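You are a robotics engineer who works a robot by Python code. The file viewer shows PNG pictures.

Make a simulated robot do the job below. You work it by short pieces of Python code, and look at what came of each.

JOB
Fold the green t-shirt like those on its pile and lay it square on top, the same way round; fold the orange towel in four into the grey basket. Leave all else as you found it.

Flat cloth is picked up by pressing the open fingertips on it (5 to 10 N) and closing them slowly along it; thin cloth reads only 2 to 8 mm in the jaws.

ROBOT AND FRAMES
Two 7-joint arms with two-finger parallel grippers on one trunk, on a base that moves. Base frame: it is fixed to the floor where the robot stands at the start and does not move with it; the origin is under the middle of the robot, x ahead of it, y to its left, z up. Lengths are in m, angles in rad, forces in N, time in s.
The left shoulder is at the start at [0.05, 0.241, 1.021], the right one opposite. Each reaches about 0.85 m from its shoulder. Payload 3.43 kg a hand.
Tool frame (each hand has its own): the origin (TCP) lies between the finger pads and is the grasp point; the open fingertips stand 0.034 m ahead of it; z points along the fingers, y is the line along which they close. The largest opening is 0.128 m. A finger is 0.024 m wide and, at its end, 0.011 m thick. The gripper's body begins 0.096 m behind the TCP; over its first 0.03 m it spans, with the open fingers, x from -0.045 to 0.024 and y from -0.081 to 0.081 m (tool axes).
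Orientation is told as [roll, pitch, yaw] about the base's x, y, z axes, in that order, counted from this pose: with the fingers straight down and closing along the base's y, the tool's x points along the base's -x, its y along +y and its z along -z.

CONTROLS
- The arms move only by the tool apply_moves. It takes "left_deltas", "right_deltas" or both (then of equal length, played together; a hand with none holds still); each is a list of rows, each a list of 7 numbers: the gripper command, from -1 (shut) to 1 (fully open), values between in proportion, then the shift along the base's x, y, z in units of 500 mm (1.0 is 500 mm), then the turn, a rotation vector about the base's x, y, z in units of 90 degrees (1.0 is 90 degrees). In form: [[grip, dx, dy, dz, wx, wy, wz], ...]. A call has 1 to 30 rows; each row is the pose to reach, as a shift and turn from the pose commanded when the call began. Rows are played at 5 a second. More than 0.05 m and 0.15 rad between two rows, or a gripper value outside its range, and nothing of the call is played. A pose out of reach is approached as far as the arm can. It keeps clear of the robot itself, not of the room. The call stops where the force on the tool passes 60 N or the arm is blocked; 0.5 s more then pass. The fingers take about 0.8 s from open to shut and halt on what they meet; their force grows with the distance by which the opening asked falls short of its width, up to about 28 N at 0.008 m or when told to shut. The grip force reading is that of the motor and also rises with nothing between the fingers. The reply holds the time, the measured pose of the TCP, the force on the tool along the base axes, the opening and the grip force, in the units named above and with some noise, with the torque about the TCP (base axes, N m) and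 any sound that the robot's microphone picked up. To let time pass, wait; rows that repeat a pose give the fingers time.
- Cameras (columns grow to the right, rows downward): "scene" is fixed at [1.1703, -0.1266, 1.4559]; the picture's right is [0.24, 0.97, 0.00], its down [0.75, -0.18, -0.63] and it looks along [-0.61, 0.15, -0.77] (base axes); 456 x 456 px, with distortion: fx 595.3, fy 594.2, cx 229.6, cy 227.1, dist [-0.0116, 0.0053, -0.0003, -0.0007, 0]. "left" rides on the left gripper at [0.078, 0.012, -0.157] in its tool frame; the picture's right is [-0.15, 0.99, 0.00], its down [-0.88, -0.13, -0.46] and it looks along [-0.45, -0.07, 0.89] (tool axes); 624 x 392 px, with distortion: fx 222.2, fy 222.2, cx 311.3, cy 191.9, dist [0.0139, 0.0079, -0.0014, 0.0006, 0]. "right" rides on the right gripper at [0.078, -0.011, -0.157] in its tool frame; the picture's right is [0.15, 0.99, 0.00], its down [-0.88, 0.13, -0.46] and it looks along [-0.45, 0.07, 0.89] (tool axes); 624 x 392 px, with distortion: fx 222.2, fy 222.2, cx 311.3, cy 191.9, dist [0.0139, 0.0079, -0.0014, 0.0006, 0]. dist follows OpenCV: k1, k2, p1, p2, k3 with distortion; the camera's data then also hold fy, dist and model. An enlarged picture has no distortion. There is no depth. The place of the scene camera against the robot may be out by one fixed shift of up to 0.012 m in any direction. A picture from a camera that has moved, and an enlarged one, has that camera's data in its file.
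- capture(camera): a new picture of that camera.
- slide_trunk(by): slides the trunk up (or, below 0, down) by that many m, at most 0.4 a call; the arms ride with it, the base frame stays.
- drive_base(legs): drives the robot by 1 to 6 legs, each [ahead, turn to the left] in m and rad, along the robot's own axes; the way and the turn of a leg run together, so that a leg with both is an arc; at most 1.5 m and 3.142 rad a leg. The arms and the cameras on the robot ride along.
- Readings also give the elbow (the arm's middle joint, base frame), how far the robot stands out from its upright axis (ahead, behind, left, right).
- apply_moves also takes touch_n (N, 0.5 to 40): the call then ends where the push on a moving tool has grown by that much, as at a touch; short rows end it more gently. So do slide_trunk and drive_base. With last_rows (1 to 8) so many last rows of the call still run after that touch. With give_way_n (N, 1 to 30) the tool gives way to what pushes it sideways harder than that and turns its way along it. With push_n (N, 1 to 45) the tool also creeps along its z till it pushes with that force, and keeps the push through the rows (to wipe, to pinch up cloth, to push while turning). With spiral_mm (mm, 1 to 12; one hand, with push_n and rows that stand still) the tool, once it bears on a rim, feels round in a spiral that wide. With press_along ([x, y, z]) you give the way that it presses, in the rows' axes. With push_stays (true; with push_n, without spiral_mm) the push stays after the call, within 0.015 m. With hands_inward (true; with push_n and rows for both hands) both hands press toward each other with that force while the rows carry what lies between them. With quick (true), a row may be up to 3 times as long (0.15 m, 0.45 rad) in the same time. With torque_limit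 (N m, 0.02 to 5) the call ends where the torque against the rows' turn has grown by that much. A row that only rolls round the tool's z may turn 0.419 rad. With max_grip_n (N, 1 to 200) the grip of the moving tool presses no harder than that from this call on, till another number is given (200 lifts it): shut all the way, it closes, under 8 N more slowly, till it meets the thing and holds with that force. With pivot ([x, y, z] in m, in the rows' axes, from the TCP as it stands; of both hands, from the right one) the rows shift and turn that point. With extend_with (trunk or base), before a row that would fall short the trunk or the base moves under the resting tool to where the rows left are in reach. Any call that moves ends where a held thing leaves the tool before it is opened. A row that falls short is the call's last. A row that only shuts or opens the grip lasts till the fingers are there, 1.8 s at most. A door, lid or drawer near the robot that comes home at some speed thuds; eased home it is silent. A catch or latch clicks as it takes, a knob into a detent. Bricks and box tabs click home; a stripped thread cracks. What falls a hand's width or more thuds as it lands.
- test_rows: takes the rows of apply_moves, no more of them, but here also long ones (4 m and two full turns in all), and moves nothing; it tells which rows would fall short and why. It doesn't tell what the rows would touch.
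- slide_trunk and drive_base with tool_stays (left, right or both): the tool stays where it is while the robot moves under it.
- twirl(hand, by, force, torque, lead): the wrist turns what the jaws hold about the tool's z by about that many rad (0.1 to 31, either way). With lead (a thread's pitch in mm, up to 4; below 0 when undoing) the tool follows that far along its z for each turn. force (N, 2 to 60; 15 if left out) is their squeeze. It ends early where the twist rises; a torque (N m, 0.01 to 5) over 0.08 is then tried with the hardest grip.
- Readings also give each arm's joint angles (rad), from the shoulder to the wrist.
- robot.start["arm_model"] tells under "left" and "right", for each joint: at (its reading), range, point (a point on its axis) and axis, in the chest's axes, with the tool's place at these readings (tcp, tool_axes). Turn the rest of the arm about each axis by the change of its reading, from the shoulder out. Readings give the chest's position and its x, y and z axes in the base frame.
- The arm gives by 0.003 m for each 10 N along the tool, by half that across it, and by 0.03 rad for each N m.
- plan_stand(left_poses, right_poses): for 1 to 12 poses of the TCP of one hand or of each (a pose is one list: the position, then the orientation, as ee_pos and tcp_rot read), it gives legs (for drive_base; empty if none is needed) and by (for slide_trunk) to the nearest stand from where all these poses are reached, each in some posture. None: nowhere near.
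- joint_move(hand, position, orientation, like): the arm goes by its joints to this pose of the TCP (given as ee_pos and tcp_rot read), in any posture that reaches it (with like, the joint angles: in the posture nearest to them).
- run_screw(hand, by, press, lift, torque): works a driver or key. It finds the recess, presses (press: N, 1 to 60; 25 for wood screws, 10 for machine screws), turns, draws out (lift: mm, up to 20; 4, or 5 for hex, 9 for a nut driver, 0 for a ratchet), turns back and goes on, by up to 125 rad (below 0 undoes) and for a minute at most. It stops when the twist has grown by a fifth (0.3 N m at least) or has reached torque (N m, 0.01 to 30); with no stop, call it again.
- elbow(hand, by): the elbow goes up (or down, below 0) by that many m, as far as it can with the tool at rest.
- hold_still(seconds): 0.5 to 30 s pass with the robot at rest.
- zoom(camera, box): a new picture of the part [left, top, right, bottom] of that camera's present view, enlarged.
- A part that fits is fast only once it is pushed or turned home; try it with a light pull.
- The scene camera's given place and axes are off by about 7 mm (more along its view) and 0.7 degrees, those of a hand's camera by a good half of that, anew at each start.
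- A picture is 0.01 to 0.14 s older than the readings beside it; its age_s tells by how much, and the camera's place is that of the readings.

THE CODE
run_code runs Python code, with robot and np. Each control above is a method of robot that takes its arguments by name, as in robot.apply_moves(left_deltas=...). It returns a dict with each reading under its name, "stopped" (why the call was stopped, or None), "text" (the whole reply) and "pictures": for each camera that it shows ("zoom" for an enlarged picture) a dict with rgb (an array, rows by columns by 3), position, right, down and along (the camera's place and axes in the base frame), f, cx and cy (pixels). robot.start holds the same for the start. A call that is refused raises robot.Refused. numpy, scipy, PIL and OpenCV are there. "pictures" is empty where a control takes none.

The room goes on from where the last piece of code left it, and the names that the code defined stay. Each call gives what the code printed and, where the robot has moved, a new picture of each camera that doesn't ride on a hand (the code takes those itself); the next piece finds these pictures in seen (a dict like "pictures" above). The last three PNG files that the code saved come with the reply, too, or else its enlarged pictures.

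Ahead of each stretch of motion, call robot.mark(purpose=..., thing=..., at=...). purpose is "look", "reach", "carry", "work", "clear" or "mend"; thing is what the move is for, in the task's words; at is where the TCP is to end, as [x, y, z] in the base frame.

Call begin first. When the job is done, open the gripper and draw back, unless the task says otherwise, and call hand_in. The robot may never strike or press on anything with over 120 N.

Request:
begin()

```text
The code runs in /workdir/runs/start0.
t: 0.0
left_ee_pos: [0.5248, 0.3018, 0.9284]
left_tcp_rot: [0.0, 0.0, 0.0]
left_ft_force: [0.0, 0.0, 0.0]
left_ft_torque: [0.0, 0.0, 0.0]
left_grip_width: 0.128
left_finger_force: 0.1
left_joint angles: [2.012, 0.777, -1.808, 1.358, 1.859, -1.712, 0.565]
left_elbow: [0.264, 0.444, 1.117]
right_ee_pos: [0.534, -0.2125, 0.924]
right_tcp_rot: [0.002, 0.0, 0.0]
right_ft_force: [0.0, 0.0, 0.0]
right_ft_torque: [0.0, 0.0, 0.0]
right_grip_width: 0.128
right_finger_force: 0.1
right_joint angles: [1.925, 0.593, -1.693, 1.332, 1.84, -1.714, 0.74]
right_elbow: [0.302, -0.398, 1.112]
trunk travel left (down, up): [-0.192, 0.209]
robot x, y, heading: [0.0017, 0.0014, 0.001]
stands out: [0.58, 0.28, 0.51, 0.46]
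chest position: [0.0, 0.0, 1.0208]
chest axes: [[1.0, 0.0, 0.0], [0.0, 1.0, 0.0], [0.0, 0.0, 1.0]]
at 0 s; pictures: scene
```

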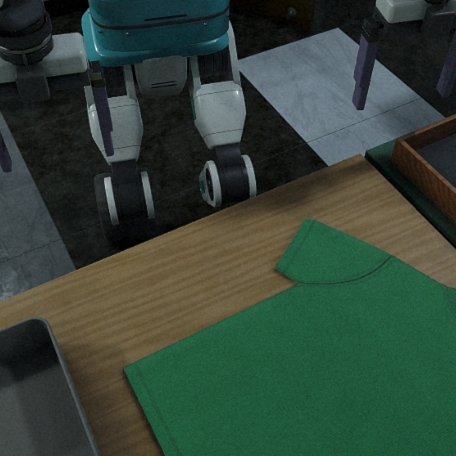

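```python
import numpy as np, cv2
from PIL import Image
print(robot.start.keys())
print(robot.start['text'] if 'text' in robot.start else '')
P={}
for c in ['scene','left','right']:
    r=robot.capture(c)
    p=r['pictures'][c]; P[c]=p
    print(c,{k:v for k,v in p.items() if k!='rgb'})
    Image.fromarray(p['rgb']).resize((p['rgb'].shape[1]*2,p['rgb'].shape[0]*2),Image.LANCZOS).save(f'{c}0.png')
print(robot.start['arm_model'])
```

```text
dict_keys(['stopped', 'text', 't', 'left_ee_pos', 'left_tcp_rot', 'left_ft_force', 'left_ft_torque', 'left_grip_width', 'left_finger_force', 'left_joint angles', 'left_elbow', 'right_ee_pos', 'right_tcp_rot', 'right_ft_force', 'right_ft_torque', 'right_grip_width', 'right_finger_force', 'right_joint angles', 'right_elbow', 'trunk travel left (down, up)', 'robot x, y, heading', 'stands out', 'chest position', 'chest axes', 'pictures', 'arm_model'])
t: 0.0
left_ee_pos: [0.5248, 0.3018, 0.9284]
left_tcp_rot: [0.0, 0.0, 0.0]
left_ft_force: [0.0, 0.0, 0.0]
left_ft_torque: [0.0, 0.0, 0.0]
left_grip_width: 0.128
left_finger_force: 0.1
left_joint angles: [2.012, 0.777, -1.808, 1.358, 1.859, -1.712, 0.565]
left_elbow: [0.264, 0.444, 1.117]
right_ee_pos: [0.534, -0.2125, 0.924]
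right_tcp_rot: [0.002, 0.0, 0.0]
right_ft_force: [0.0, 0.0, 0.0]
right_ft_torque: [0.0, 0.0, 0.0]
right_grip_width: 0.128
right_finger_force: 0.1
right_joint angles: [1.925, 0.593, -1.693, 1.332, 1.84, -1.714, 0.74]
right_elbow: [0.302, -0.398, 1.112]
trunk travel left (down, up): [-0.192, 0.209]
robot x, y, heading: [0.0017, 0.0014, 0.001]
stands out: [0.58, 0.28, 0.51, 0.46]
chest position: [0.0, 0.0, 1.0208]
chest axes: [[1.0, 0.0, 0.0], [0.0, 1.0, 0.0], [0.0, 0.0, 1.0]]
Traceback (most recent call last):
  File "code1", line 8, in <module>
    r=robot.capture(c)
TypeError: Robot.__getattr__.<locals>.call() takes 0 positional arguments but 1 was given
at 0 s; pictures: none, as the robot has not moved
```

```python
P={}
for c in ['scene','left','right']:
    r=robot.capture(camera=c)
    p=r['pictures'][c]; P[c]=p
    print(c,{k:v for k,v in p.items() if k!='rgb'})
    Image.fromarray(p['rgb']).resize((p['rgb'].shape[1]*2,p['rgb'].shape[0]*2),Image.LANCZOS).save(f'{c}0.png')
print(robot.start['arm_model'])
```

```text
scene {'position': array([ 1.1703, -0.1266,  1.4559]), 'right': array([0.2377, 0.9713, 0.    ]), 'down': array([ 0.7519, -0.184 , -0.6331]), 'along': array([-0.6149,  0.1505, -0.7741]), 'f': 595.3, 'cx': 229.6, 'cy': 227.1, 'fy': 594.2, 'dist': array([-0.0116,  0.0053, -0.0003, -0.0007,  0.    ]), 'model': 'radial', 'age_s': 0.102}
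left {'position': array([0.447 , 0.3132, 1.086 ]), 'right': array([ 0.146 ,  0.9893, -0.001 ]), 'down': array([ 0.8812, -0.1295,  0.4547]), 'along': array([ 0.4497, -0.0673, -0.8907]), 'f': 222.2, 'cx': 311.3, 'cy': 191.9, 'fy': 222.2, 'dist': array([ 0.0139,  0.0079, -0.0014,  0.0006,  0.    ]), 'model': 'radial', 'age_s': 0.025}
right {'position': array([ 0.4564, -0.2241,  1.08  ]), 'right': array([-0.147 ,  0.9891,  0.0011]), 'down': array([0.8808, 0.1304, 0.4551]), 'along': array([ 0.45  ,  0.0679, -0.8904]), 'f': 222.2, 'cx': 311.3, 'cy': 191.9, 'fy': 222.2, 'dist': array([ 0.0139,  0.0079, -0.0014,  0.0006,  0.    ]), 'model': 'radial', 'age_s': 0.049}
{'left': {'at': [2.01167, 0.77597, -1.80834, 1.35822, 1.8593, -1.7113, 0.56531], 'range': [[-1.15192, 2.96706], [-0.40143, 2.56563], [-2.56563, 2.56563], [0.03491, 2.51327], [-2.86234, 2.86234], [-2.00713, 2.00713], [-3.00197, 3.00197]], 'point': [[0.05, 0.1767, 0.0], [0.05, 0.2411, 0.0], [0.11, 0.3063, 0.0283], [0.2644, 0.4444, 0.096], [0.3543, 0.4101, 0.115], [0.5249, 0.3019, 0.1436], [0.5249, 0.3019, 0.0886]], 'axis': [[0.0, -1.0, 0.0], [-0.4267, 0.0, 0.9044], [-0.6455, -0.7004, -0.3045], [0.2656, 0.168, -0.9493], [-0.8361, 0.5304, -0.1401], [-0.5357, -0.8444, 0.0004], [0.0002, 0.0004, 1.0]], 'slides': [False, False, False, False, False, False, False], 'tcp': [0.5248, 0.3018, -0.0924], 'tool_axes': [[-1.0, 0.0001, 0.0002], [0.0001, 1.0, -0.0004], [-0.0002, -0.0004, -1.0]]}, 'right': {'at': [1.92545, 0.59376, -1.69349, 1.33221, 1.83888, -1.71409, 0.74002], 'range': [[-1.15192, 2.96706], [-0.40143, 2.56563], [-2.56563, 2.56563], [0.03491, 2.51327], [-2.86234, 2.86234], [-2.00713, 2.00713], [-3.00197, 3.00197]], 'point': [[0.05, -0.1768, 0.0], [0.05, -0.2412, 0.0], [0.1223, -0.2932, 0.0268], [0.3022, -0.3981, 0.0908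], [0.3848, -0.3489, 0.1098], [0.5339, -0.2128, 0.1392], [0.5339, -0.2127, 0.0842]], 'axis': [[0.0, -1.0, 0.0], [0.3473, 0.0, -0.9377], [0.7772, -0.5595, 0.2879], [-0.2805, 0.1015, 0.9545], [0.7309, 0.6671, 0.1438], [0.6742, -0.7385, -0.0008], [0.0002, 0.0014, -1.0]], 'slides': [False, False, False, False, False, False, False], 'tcp': [0.534, -0.2125, -0.0968], 'tool_axes': [[-1.0, 0.0001, -0.0002], [0.0001, 1.0, 0.0014], [0.0002, 0.0014, -1.0]]}}
at 0 s; pictures: scene0.png, left0.png, right0.png
```

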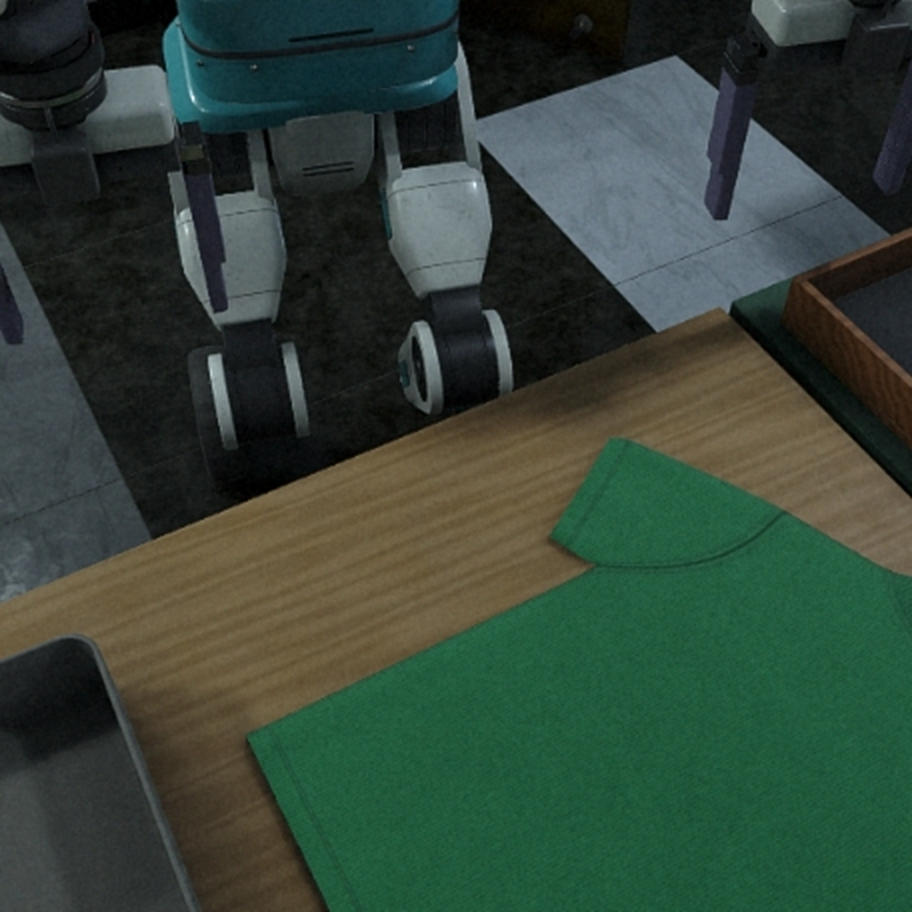

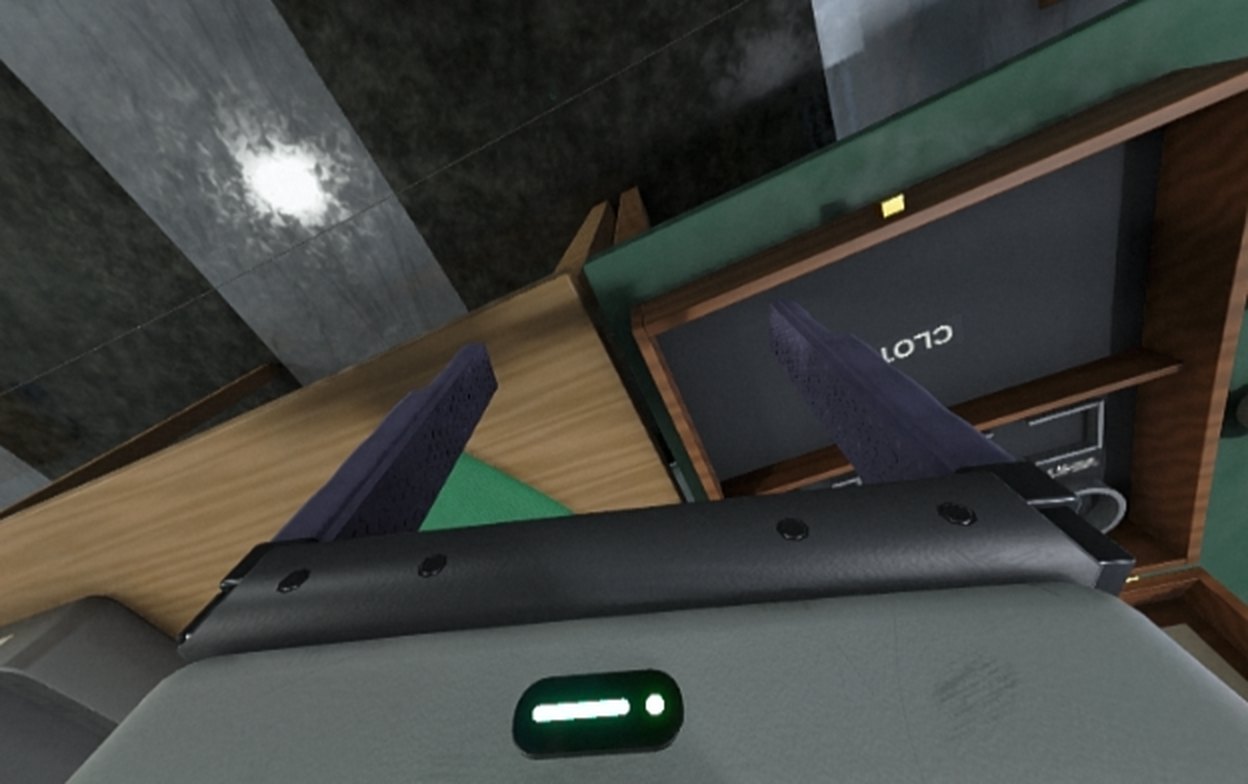

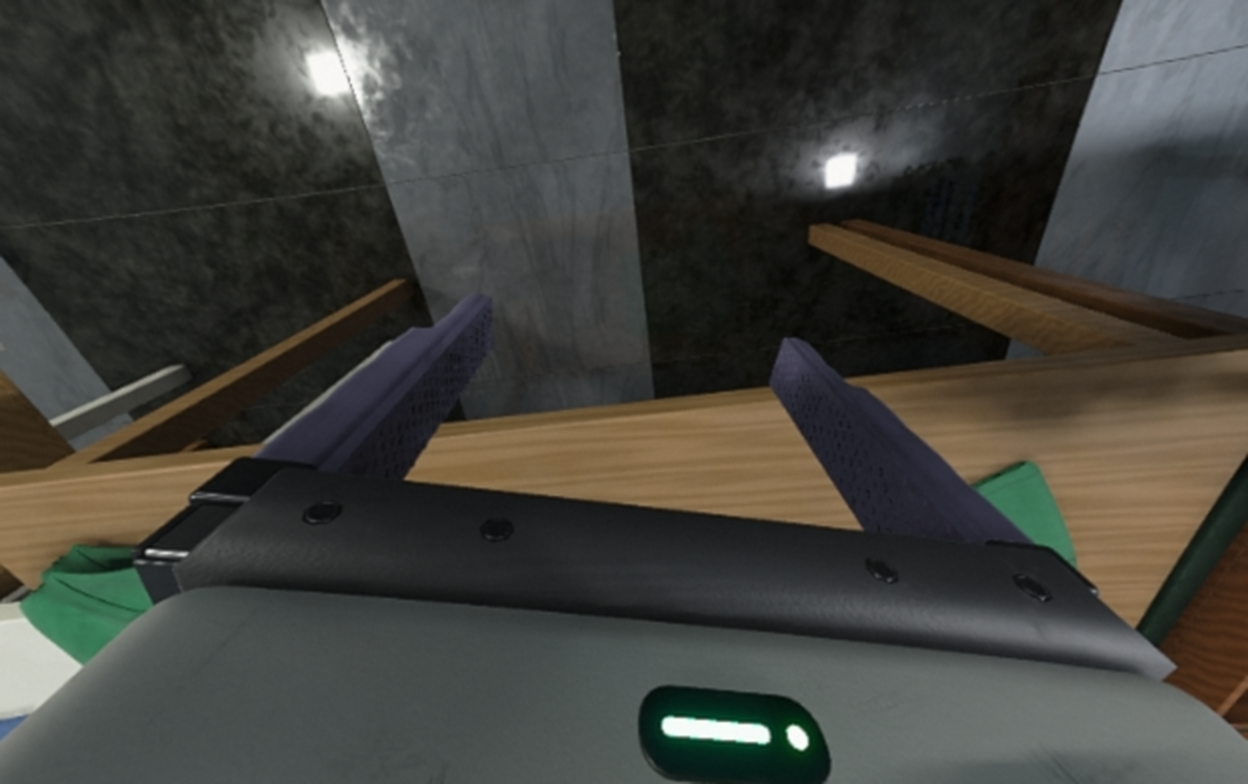

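```python
def Kof(p): return np.array([[p['f'],0,p['cx']],[0,p.get('fy',p['f']),p['cy']],[0,0,1.]])
def Rof(p): return np.array([p['right'],p['down'],p['along']],float)
def Dof(p):
    d=p.get('dist',None)
    return np.zeros(5) if d is None else np.array(d,float)
def ray(p,u,v):
    n=cv2.undistortPoints(np.array([[[u,v]]],float),Kof(p),Dof(p))[0,0]
    d=Rof(p).T@np.array([n[0],n[1],1.]); return np.array(p['position'],float),d/np.linalg.norm(d)
def onz(p,u,v,z):
    o,d=ray(p,u,v); return o+d*(z-o[2])/d[2]
def tri(obs):
    A=np.zeros((3,3));b=np.zeros(3);rs=[]
    for p,u,v in obs:
        o,d=ray(p,u,v);M=np.eye(3)-np.outer(d,d);A+=M;b+=M@o;rs.append((o,M))
    x=np.linalg.solve(A,b);return x,[float(np.linalg.norm(M@(x-o))) for o,M in rs]
def proj(p,X):
    X=np.atleast_2d(X).astype(float); c=(X-np.array(p['position']))@Rof(p).T
    z=c[:,2]; x=c[:,0]/z;y=c[:,1]/z; k1,k2,p1,p2,k3=Dof(p); r2=x*x+y*y
    f=1+k1*r2+k2*r2**2+k3*r2**3
    xd=x*f+2*p1*x*y+p2*(r2+2*x*x); yd=y*f+p1*(r2+2*y*y)+2*p2*x*y
    K=Kof(p); uv=np.stack([K[0,0]*xd+K[0,2],K[1,1]*yd+K[1,2]],1); uv[(z<=0.01)|(r2>4)]=-1000
    return uv
def top(p,z,xr,yr,res=0.001,grid=0.1,name=None,gain=1.0):
    # image: up = +x, left = +y
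    xs=np.arange(xr[1],xr[0],-res); ys=np.arange(yr[1],yr[0],-res)
    Y,X=np.meshgrid(ys,xs); W=np.stack([X.ravel(),Y.ravel(),np.full(X.size,z)],1)
    uv=proj(p,W).astype(np.float32)
    im=cv2.remap(p['rgb'],uv[:,0].reshape(X.shape),uv[:,1].reshape(X.shape),cv2.INTER_CUBIC)
    im=np.clip(im.astype(float)*gain,0,255).astype(np.uint8).copy()
    if grid:
        ov=im.copy()
        for x in np.arange(np.ceil(xr[0]/grid)*grid,xr[1],grid):
            r=int(round((xr[1]-x)/res)); cv2.line(ov,(0,r),(im.shape[1],r),(255,255,0),1)
        for y in np.arange(np.ceil(yr[0]/grid)*grid,yr[1],grid):
            c=int(round((yr[1]-y)/res)); cv2.line(ov,(c,0),(c,im.shape[0]),(255,255,0),1)
        im=cv2.addWeighted(ov,0.3,im,0.7,0)
        for x in np.arange(np.ceil(xr[0]/grid)*grid,xr[1],grid):
            r=int(round((xr[1]-x)/res)); cv2.putText(im,f'{x:.2f}',(2,r-2),0,0.4,(255,255,0),1)
        for y in np.arange(np.ceil(yr[0]/grid)*grid,yr[1],grid):
            c=int(round((yr[1]-y)/res)); cv2.putText(im,f'{y:.2f}',(c+2,12),0,0.4,(255,255,0),1)
    if name: Image.fromarray(im).save(name)
    return im
print(tri([(P['scene'],362,155),(P['left'],285,136.5)]))
print(tri([(P['scene'],306,219),(P['right'],515,230.5)]))
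```

```text
(array([0.51650527, 0.26322195, 0.7579377 ]), [0.00033804950346661317, 0.00033804950346679564])
(array([0.63312398, 0.12925134, 0.77596687]), [0.010177767159040509, 0.010177767159040434])
at 0 s; pictures: none, as the robot has not moved
```

```python
top(P['scene'],0.755,(0.4,1.2),(-0.6,0.5),0.001,name='a.png',gain=1.4)
top(P['right'],0.755,(0.4,1.3),(-1.5,0.6),0.002,name='b.png',gain=1.2)
top(P['left'],0.755,(0.3,1.2),(-0.6,1.1),0.002,name='c.png',gain=1.2)
```

```text
at 0 s; pictures: a.png, b.png, c.png
```

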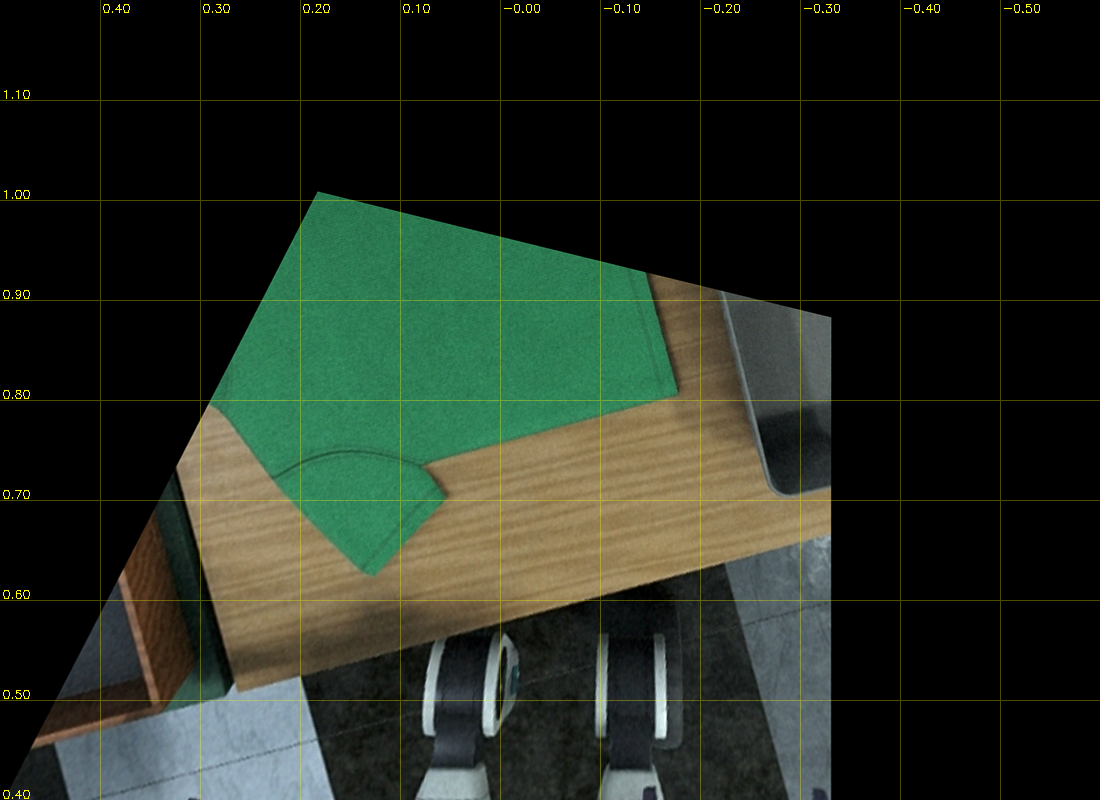

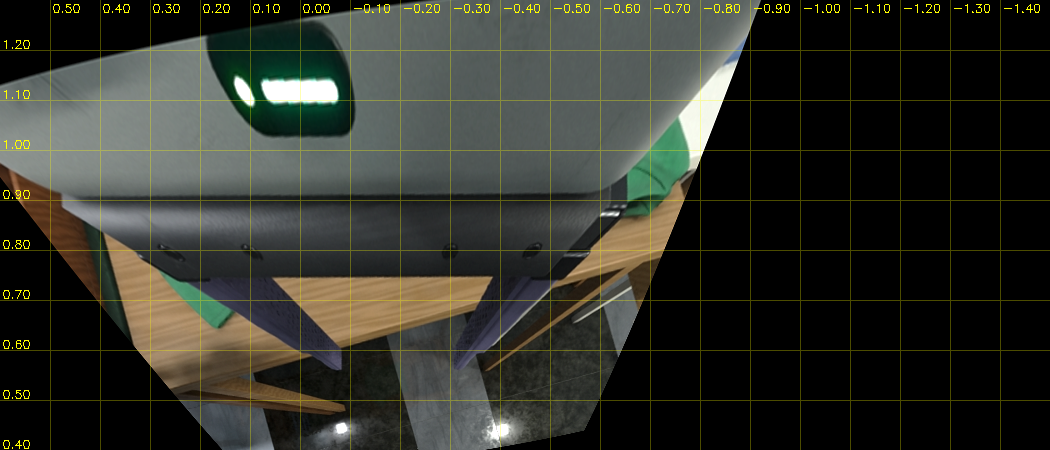

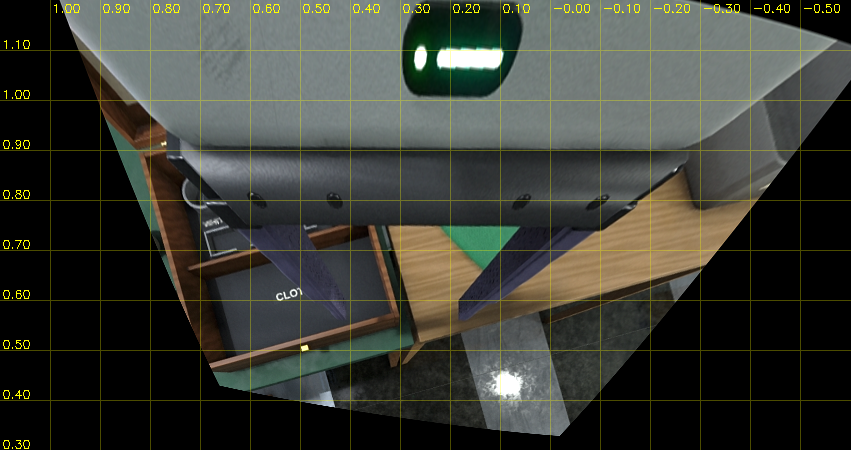

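```python
from scipy.spatial.transform import Rotation as Ro, Slerp
S={'last':robot.start}
def upd(r):
    if 'left_ee_pos' in r: S['last']=r
    return r
def pose(h):
    r=S['last']; return np.array(r[h+'_ee_pos'],float),Ro.from_euler('xyz',r[h+'_tcp_rot'])
def E(r=0,p=0,y=0): return Ro.from_euler('xyz',[r,p,y],degrees=True)
G={'left':1.0,'right':1.0}
def brief(r):
    print('t',r.get('t'),'stopped',r.get('stopped'))
    for h in ['left','right']:
        print(' ',h,np.round(r[h+'_ee_pos'],4),np.round(np.degrees(r[h+'_tcp_rot']),1),'F',r[h+'_ft_force'],'w',r[h+'_grip_width'],'ff',r[h+'_finger_force'])
    ex=[l for l in r['text'].split('\n') if not any(l.startswith(k) for k in ['t:','left_','right_','chest','trunk travel','stands out'])]
    print('  ',ex)
def rows_from(h,traj):
    p0,R0=pose(h)
    return [[float(g)]+list(map(float,(np.array(p)-p0)/0.5))+list(map(float,(R*R0.inv()).as_rotvec()/(np.pi/2))) for p,R,g in traj]
def seg(p0,R0,g0,p1,R1,g1,n,ease=True):
    out=[];d=(R1*R0.inv()).as_rotvec()
    for i in range(1,n+1):
        s=i/n
        if ease: s=0.5*s+0.5*(3*s*s-2*s**3)
        out.append((np.array(p0)+(np.array(p1)-np.array(p0))*s,Ro.from_rotvec(d*s)*R0,g0+(g1-g0)*s))
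    return out
def nrows(p0,R0,p1,R1,st=0.036,sr=0.11):
    return max(1,int(np.ceil(max(np.linalg.norm(np.array(p1)-p0)/st,(R1*R0.inv()).magnitude()/sr))))
def play(tr,test=False,**kw):
    a={h+'_deltas':rows_from(h,t) for h,t in tr.items()}
    if test:
        r=robot.test_rows(**a); print(r['text']); return r
    r=upd(robot.apply_moves(**a,**kw))
    for h,t in tr.items(): G[h]=t[-1][2]
    brief(r); return r
def goto(tg,test=False,st=0.036,**kw):
    n=max(nrows(*pose(h),t[0],t[1],st) for h,t in tg.items())
    tr={h:seg(*pose(h),G[h],t[0],t[1],t[2] if len(t)>2 else G[h],n) for h,t in tg.items()}
    return play(tr,test,**kw)
def cap(c,name=None,sc=2):
    p=robot.capture(camera=c)['pictures'][c]
    if name: Image.fromarray(p['rgb']).resize((p['rgb'].shape[1]*sc,p['rgb'].shape[0]*sc),Image.LANCZOS).save(name)
    return p
tg={'left':([0.60,0.20,1.12],E(0,-25,14.6)),'right':([0.62,-0.38,1.12],E(0,-28,0))}
goto(tg,test=True)
```

```text
every row is in reach
at 0 s; pictures: scene
```

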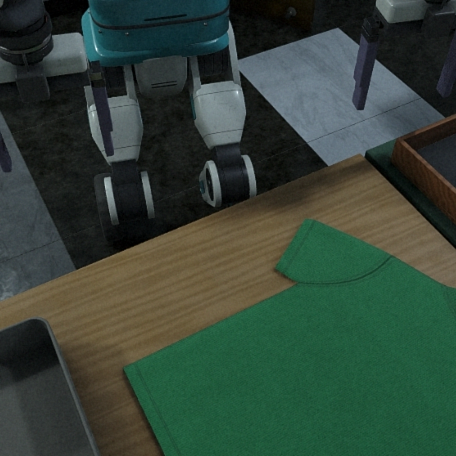

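```python
robot.mark(purpose='look',thing='pile, orange towel and green t-shirt',at=[0.62,-0.38,1.12])
r=goto(tg)
L1=cap('left','l.png');R1=cap('right','r.png')
```

```text
t 2.1 stopped None
  left [0.5997 0.1999 1.1208] [ -0.3 -24.8  14.9] F [-0.4, -1.0, -0.3] w 0.128 ff 0.1
  right [ 0.62   -0.38    1.1202] [  0.2 -28.2  -0.3] F [1.5, 2.9, 0.4] w 0.128 ff 0.0
   ["left joints allow a turn about the tool's z of: [3.84, -2.094]", "right joints allow a turn about the tool's z of: [2.793, -3.142]", 'robot x, y, heading: [0.0017, 0.0014, 0.001]']
at 2 s; pictures: scene, l.png, r.png
```

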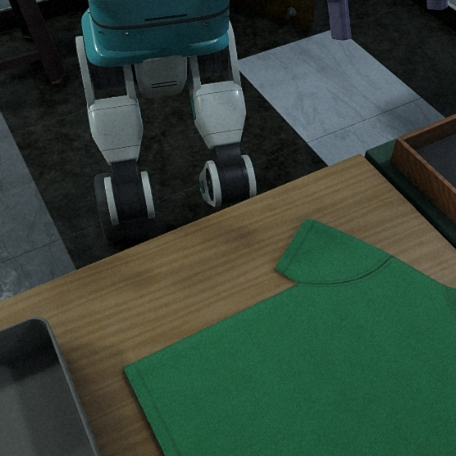

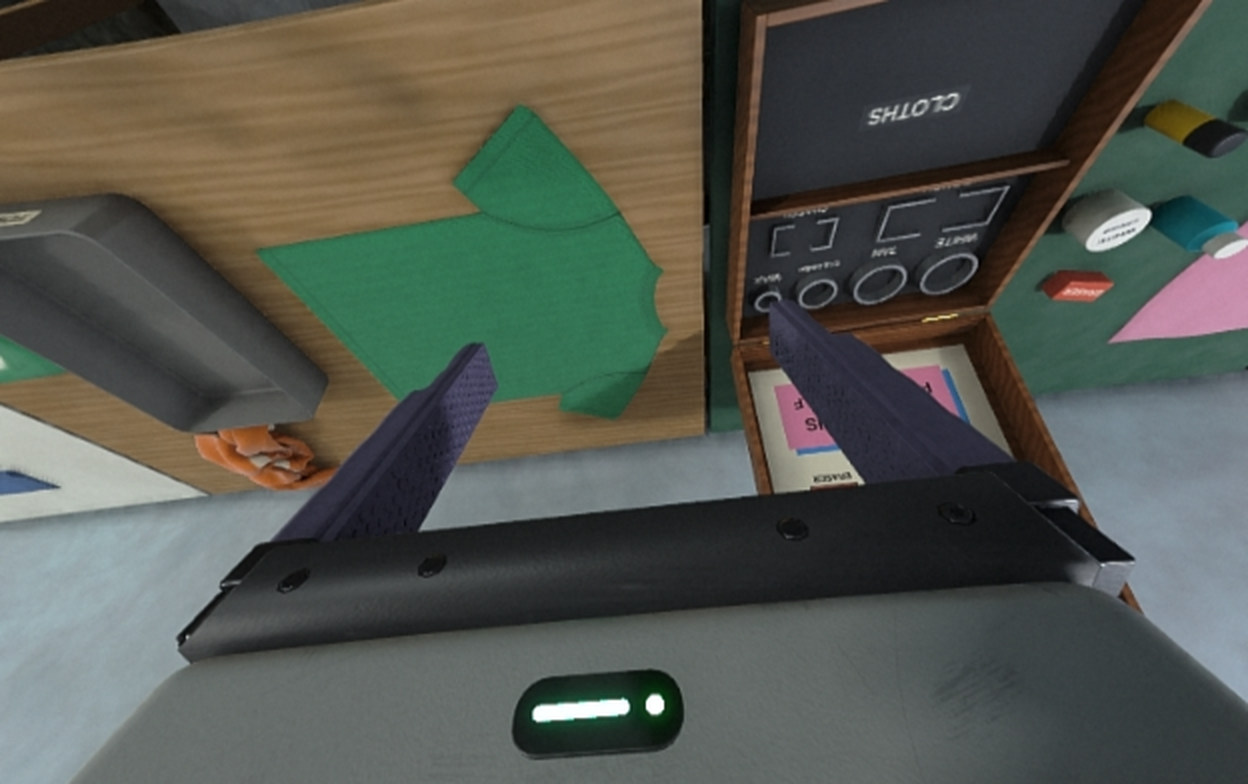

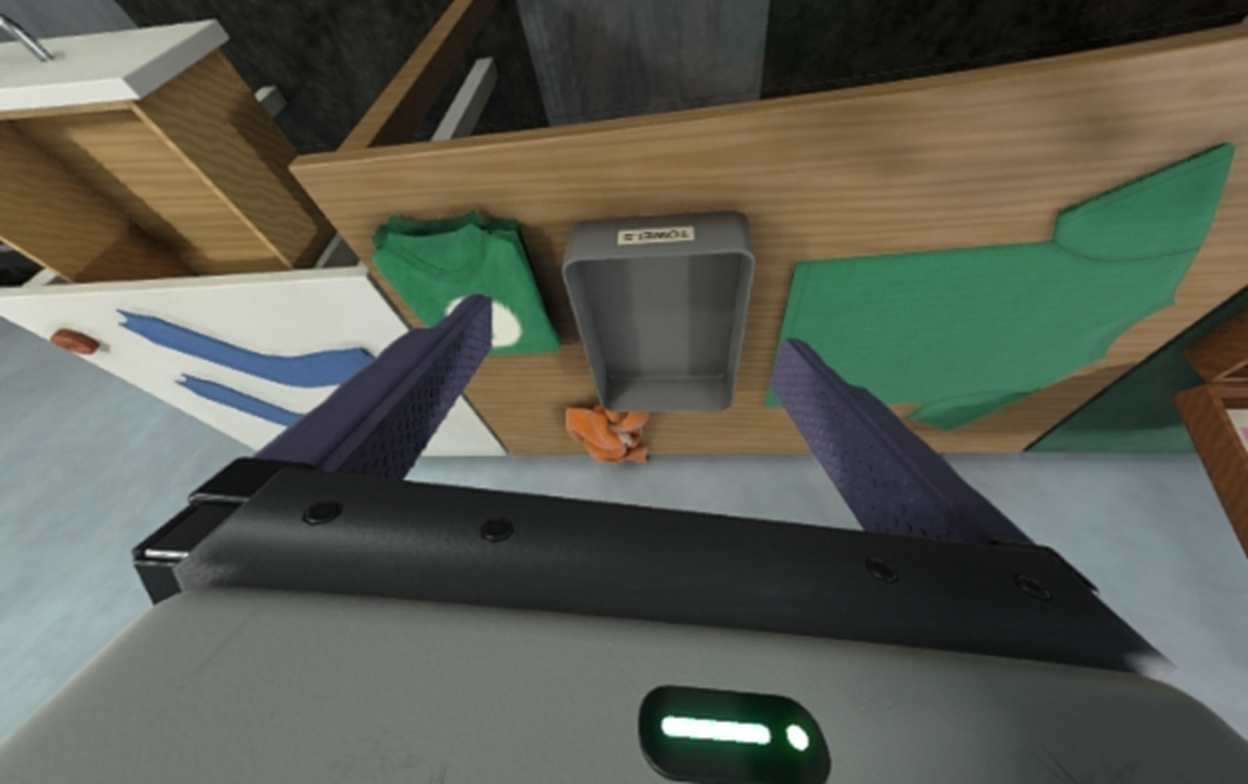

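```python
def zm(c,box,name=None,flip=True):
    p=robot.zoom(camera=c,box=box)['pictures']['zoom']
    if name:
        im=Image.fromarray(p['rgb'])
        im.save(name)
    return p
Zp=zm('right',[175,85,295,195],'zp.png'); print(Zp['rgb'].shape,{k:v for k,v in Zp.items() if k!='rgb'})
Zt=zm('right',[270,180,340,245],'zt.png')
Zt2=zm('left',[85,190,180,260],'zt2.png')
```

```text
(388, 624, 3) {'position': array([ 0.4776, -0.3914,  1.2211]), 'right': array([-0.1273,  0.9897, -0.0662]), 'down': array([0.5616, 0.1269, 0.8176]), 'along': array([ 0.8175,  0.0669, -0.5719]), 'f': 788.7, 'cx': 581.4, 'cy': 377.1, 'age_s': 0.051}
at 2 s; pictures: zp.png, zt.png, zt2.png
```

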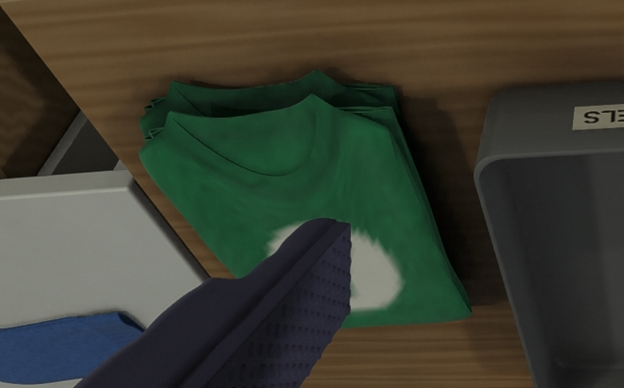

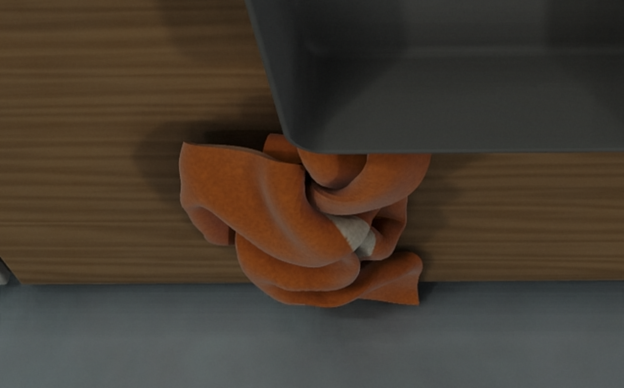

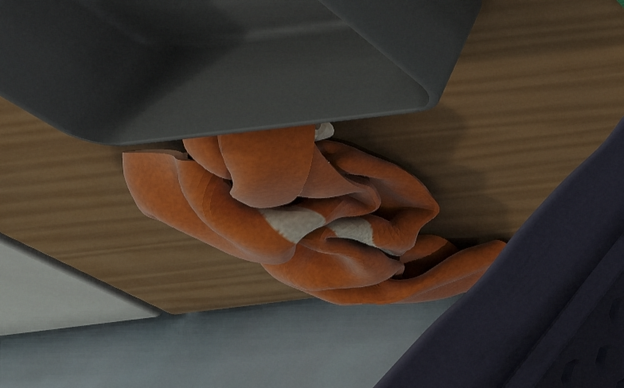

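```python
top(R1,0.755,(0.45,1.55),(-0.95,0.55),0.00125,name='a.png',gain=1.1)
top(L1,0.755,(0.45,1.55),(-0.8,0.7),0.00125,name='b.png',gain=1.1)
```

```text
at 2 s; pictures: a.png, b.png
```

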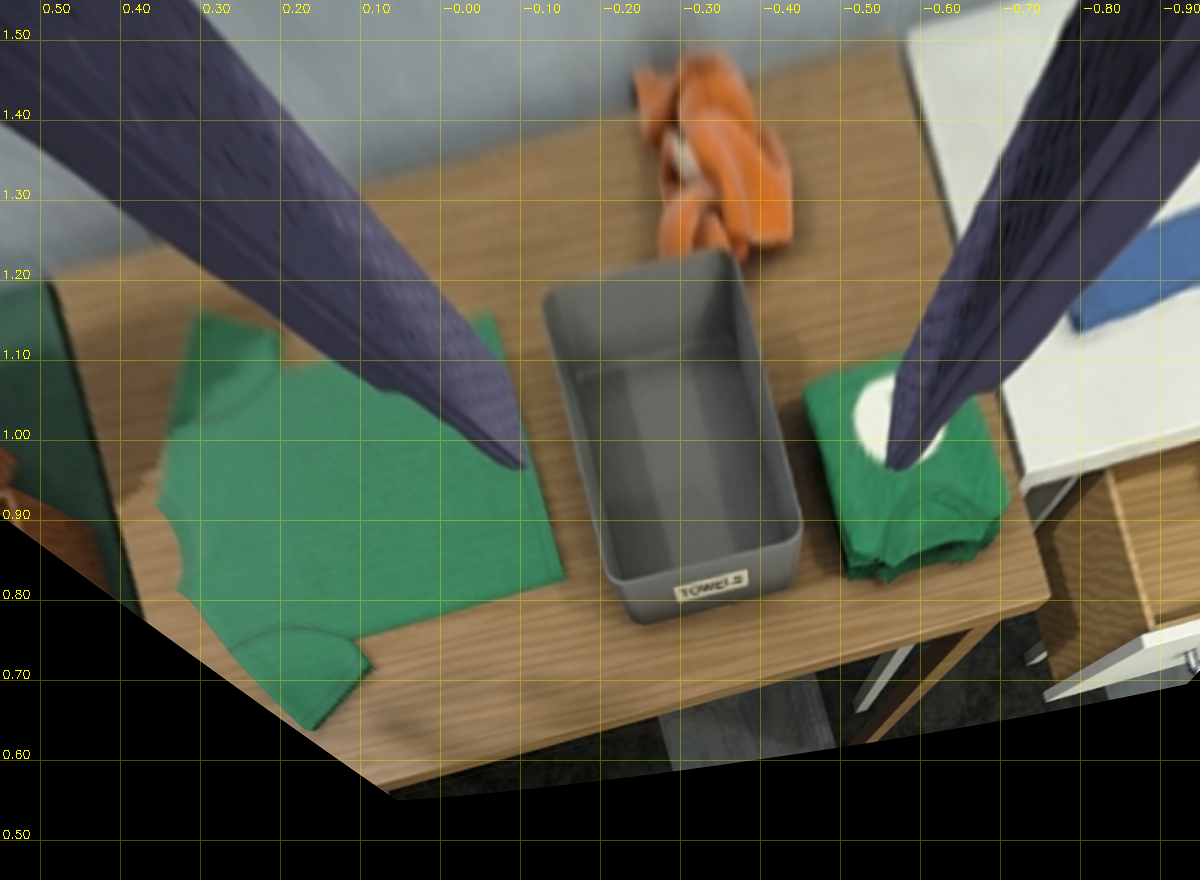

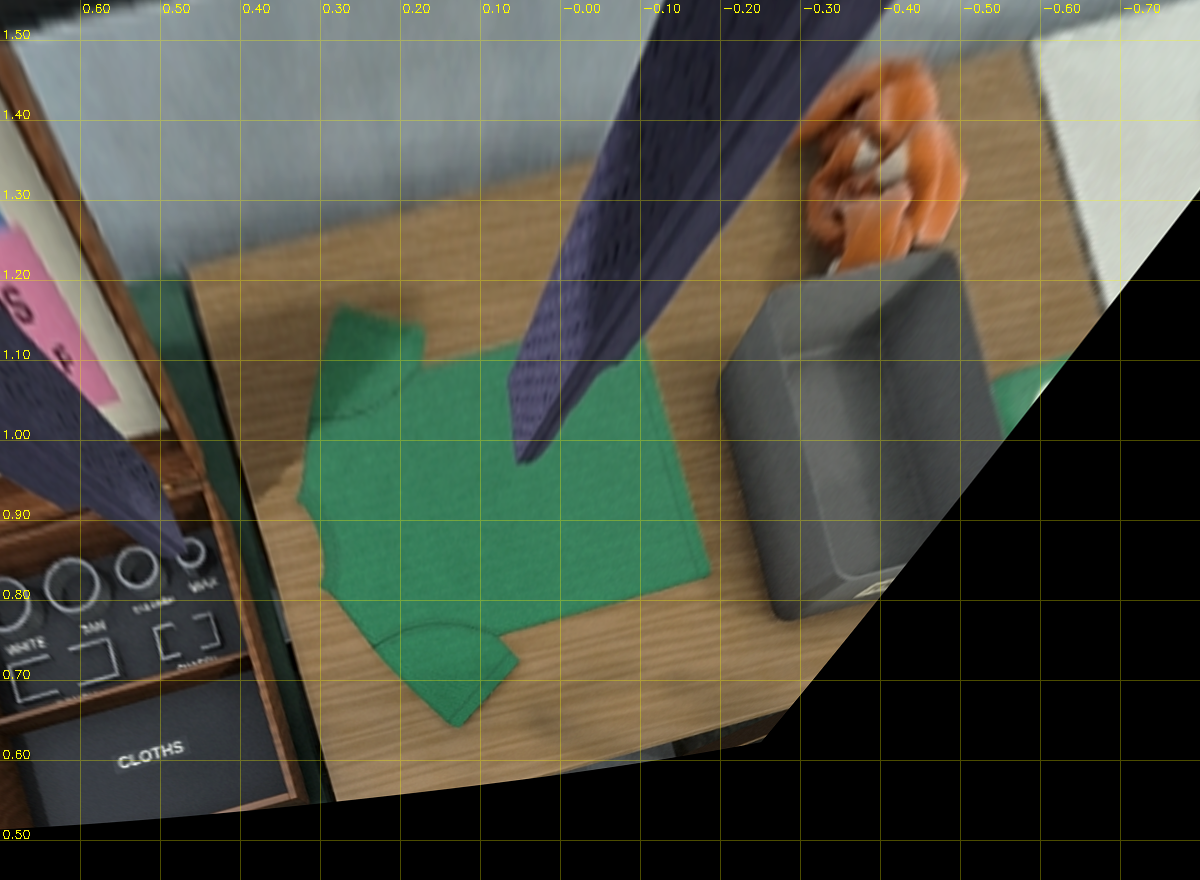

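```python
Sc=P['scene']
def h2(p,u,v): return (p,(u+0.5)/2-0.5,(v+0.5)/2-0.5)
pts={'hemN':[h2(L1,258,250),h2(R1,796,264),h2(Sc,247,736)],
'slvTipN':[h2(L1,521,104),h2(R1,1232,144),h2(Sc,617,436)],
'slvLowN':[h2(L1,454,183),h2(R1,1057,213),h2(Sc,552,536)],
'pitN':[h2(L1,481,212),h2(R1,1053,241),h2(Sc,595,567)],
'neckN':[h2(L1,662,270),h2(R1,1173,304)],
'neckF':[h2(L1,667,332),h2(R1,1105,358)],
'slvTipF':[h2(L1,617,419),h2(R1,947,430)],
'slvLowF':[h2(L1,560,410),h2(R1,912,417)],
'tabFL':[h2(L1,706,434),h2(R1,1025,451)],
'tabFR':[h2(L1,212,495),h2(R1,510,455)],
}
for k,o in pts.items():
    x,e=tri(o); print(k,np.round(x,3),np.round(e,4), np.round(tri(o[:2])[0],3))
```

```text
hemN [ 0.815 -0.17   0.775] [0.0013 0.0053 0.0061] [ 0.813 -0.166  0.778]
slvTipN [0.633 0.131 0.775] [0.0004 0.0078 0.0076] [0.629 0.131 0.784]
slvLowN [0.711 0.058 0.775] [0.0025 0.0068 0.007 ] [0.708 0.06  0.78 ]
pitN [0.742 0.081 0.775] [0.002  0.0087 0.0091] [0.737 0.084 0.782]
neckN [0.798 0.293 0.779] [0.0016 0.0016] [0.798 0.293 0.779]
neckF [0.9   0.321 0.78 ] [0.0034 0.0034] [0.9   0.321 0.78 ]
slvTipF [1.138 0.276 0.772] [0.0023 0.0023] [1.138 0.276 0.772]
slvLowF [1.092 0.172 0.786] [0.0031 0.0031] [1.092 0.172 0.786]
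tabFL [1.169 0.454 0.779] [0.0041 0.0041] [1.169 0.454 0.779]
tabFR [ 1.483 -0.568  0.764] [0.0015 0.0015] [ 1.483 -0.568  0.764]
at 2 s; pictures: none, as the robot has not moved
```

```python
a=onz(Sc,362,155,0.772);b=onz(Sc,0,301,0.772);print(a,b,np.degrees(np.arctan2(*(a-b)[[1,0]]))-90)
TH=np.radians(14.5); 
N=np.array([np.cos(TH),np.sin(TH),0]);T=np.array([-np.sin(TH),np.cos(TH),0]); O=np.array([0.53,0.255,0])
def W(a,b,z): return O+N*a+T*b+np.array([0,0,z])
def AB(p): p=np.array(p,float); return np.array([(p-O)@N,(p-O)@T,p[2]])
def topT(p,z,ar,br,res=0.001,grid=0.05,name=None,gain=1.0):
    q=dict(p); q['position']=AB(p['position'])
    M=np.array([N,T,[0,0,1]])
    for k in ['right','down','along']: q[k]=M@np.array(p[k])
    return top(q,z,ar,br,res,grid,name,gain)
topT(R1,0.775,(-0.1,0.8),(-1.15,0.1),0.001,grid=0.1,name='a.png',gain=1.1)
topT(L1,0.775,(-0.1,0.8),(-1.0,0.25),0.001,grid=0.1,name='b.png',gain=1.1)
topT(Sc,0.775,(-0.1,0.6),(-0.8,0.2),0.001,grid=0.1,name='c.png',gain=1.4)
for k,o in pts.items(): print(k,[np.round(AB(onz(*q,0.775))[:2],3) for q in o])
```

```text
[0.52949835 0.25508934 0.772     ] [ 0.6788073  -0.32497518  0.772     ] 14.434623431559402
hemN [array([ 0.17 , -0.482]), array([ 0.17 , -0.477]), array([ 0.17 , -0.489])]
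slvTipN [array([ 0.069, -0.146]), array([ 0.069, -0.135]), array([ 0.074, -0.154])]
slvLowN [array([ 0.129, -0.236]), array([ 0.125, -0.229]), array([ 0.129, -0.244])]
pitN [array([ 0.163, -0.221]), array([ 0.161, -0.212]), array([ 0.166, -0.232])]
neckN [array([ 0.274, -0.03 ]), array([ 0.271, -0.025])]
neckF [array([ 0.385, -0.029]), array([ 0.376, -0.025])]
slvTipF [array([ 0.594, -0.132]), array([ 0.584, -0.136])]
slvLowF [array([ 0.544, -0.226]), array([ 0.536, -0.213])]
tabFL [array([0.683, 0.033]), array([0.667, 0.033])]
tabFR [array([ 0.696, -1.01 ]), array([ 0.699, -1.027])]
at 2 s; pictures: a.png, b.png, c.png
```

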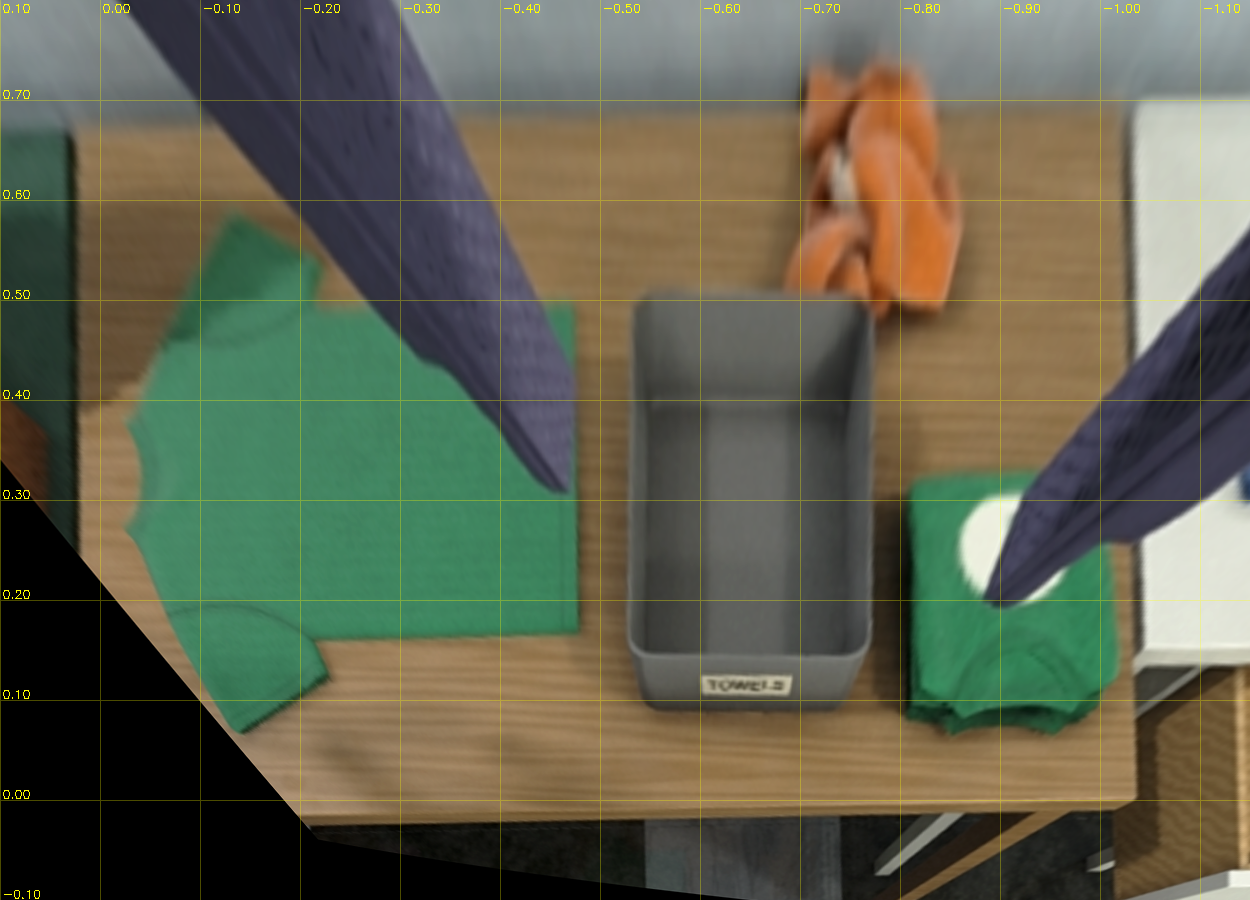

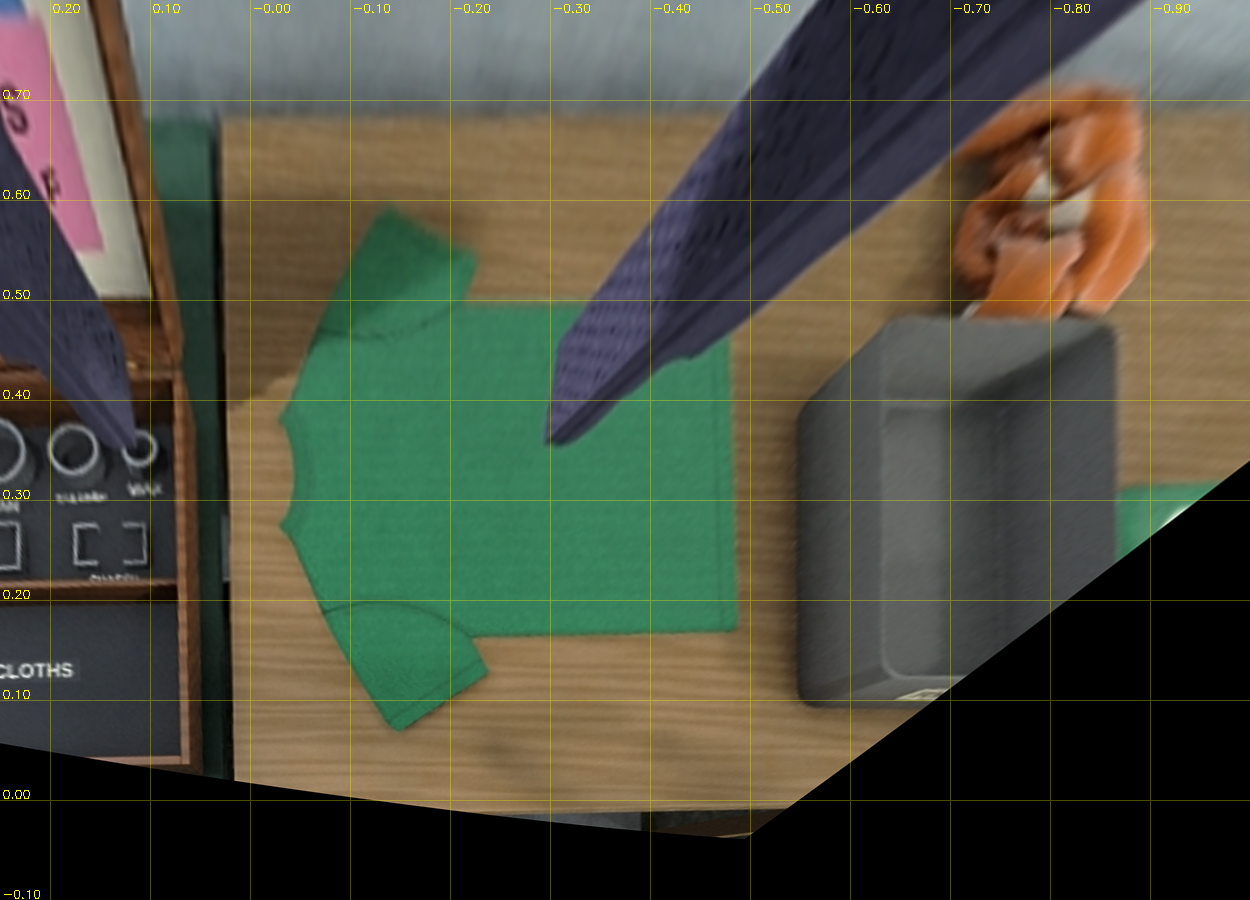

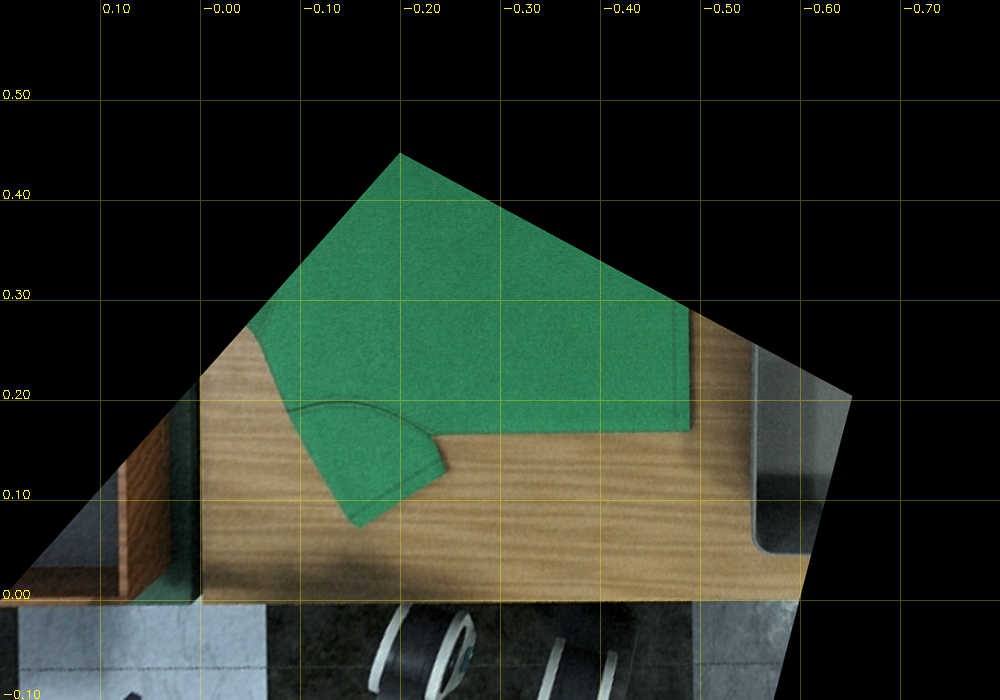

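```python
for k,o in {'bFL':[h2(L1,314,417),h2(R1,731,409)],'bFR':[h2(L1,185,430),h2(R1,606,409)],'bNL':[h2(L1,80,233),h2(R1,750,254)],
 'hinge':[h2(L1,735,345),h2(R1,1176,393)],'boxN':[h2(L1,757,12),h2(Sc,797,280)]}.items():
    x,e=tri(o);print(k,np.round(AB(x),3),np.round(e,4))
# lid edge: intersect with plane b=const
def onb(p,u,v,b):
    o,d=ray(p,u,v); s=(b-AB(o)[1])/(d@T); return AB(o+s*d)
print(onb(*h2(R1,1247,555),0.06),onb(*h2(L1,760,490),0.06))
Z1=zm('right',[180,98,230,138],'z1.png');Z2=zm('right',[222,98,282,148],'z2.png');Z3=zm('right',[180,98,285,182],'z3.png')
for n in ['z1','z2','z3']:
    im=np.array(Image.open(n+'.png')).astype(float);Image.fromarray(np.clip(255*(im/255*1.5)**0.8,0,255).astype(np.uint8)).resize((im.shape[1]*2,im.shape[0]*2),Image.LANCZOS).save(n+'.png')
```

```text
bFL [ 0.39  -0.544  0.846] [0.0006 0.0006]
bFR [ 0.393 -0.742  0.84 ] [0.0009 0.0009]
bNL [ 0.094 -0.546  0.846] [0.0006 0.0006]
hinge [0.407 0.063 0.807] [0.0075 0.0075]
boxN [0.025 0.05  0.805] [0.003 0.003]
[0.46890577 0.06       1.01383546] [0.46728875 0.06       0.9947894 ]
at 2 s; pictures: z1.png, z2.png, z3.png
```

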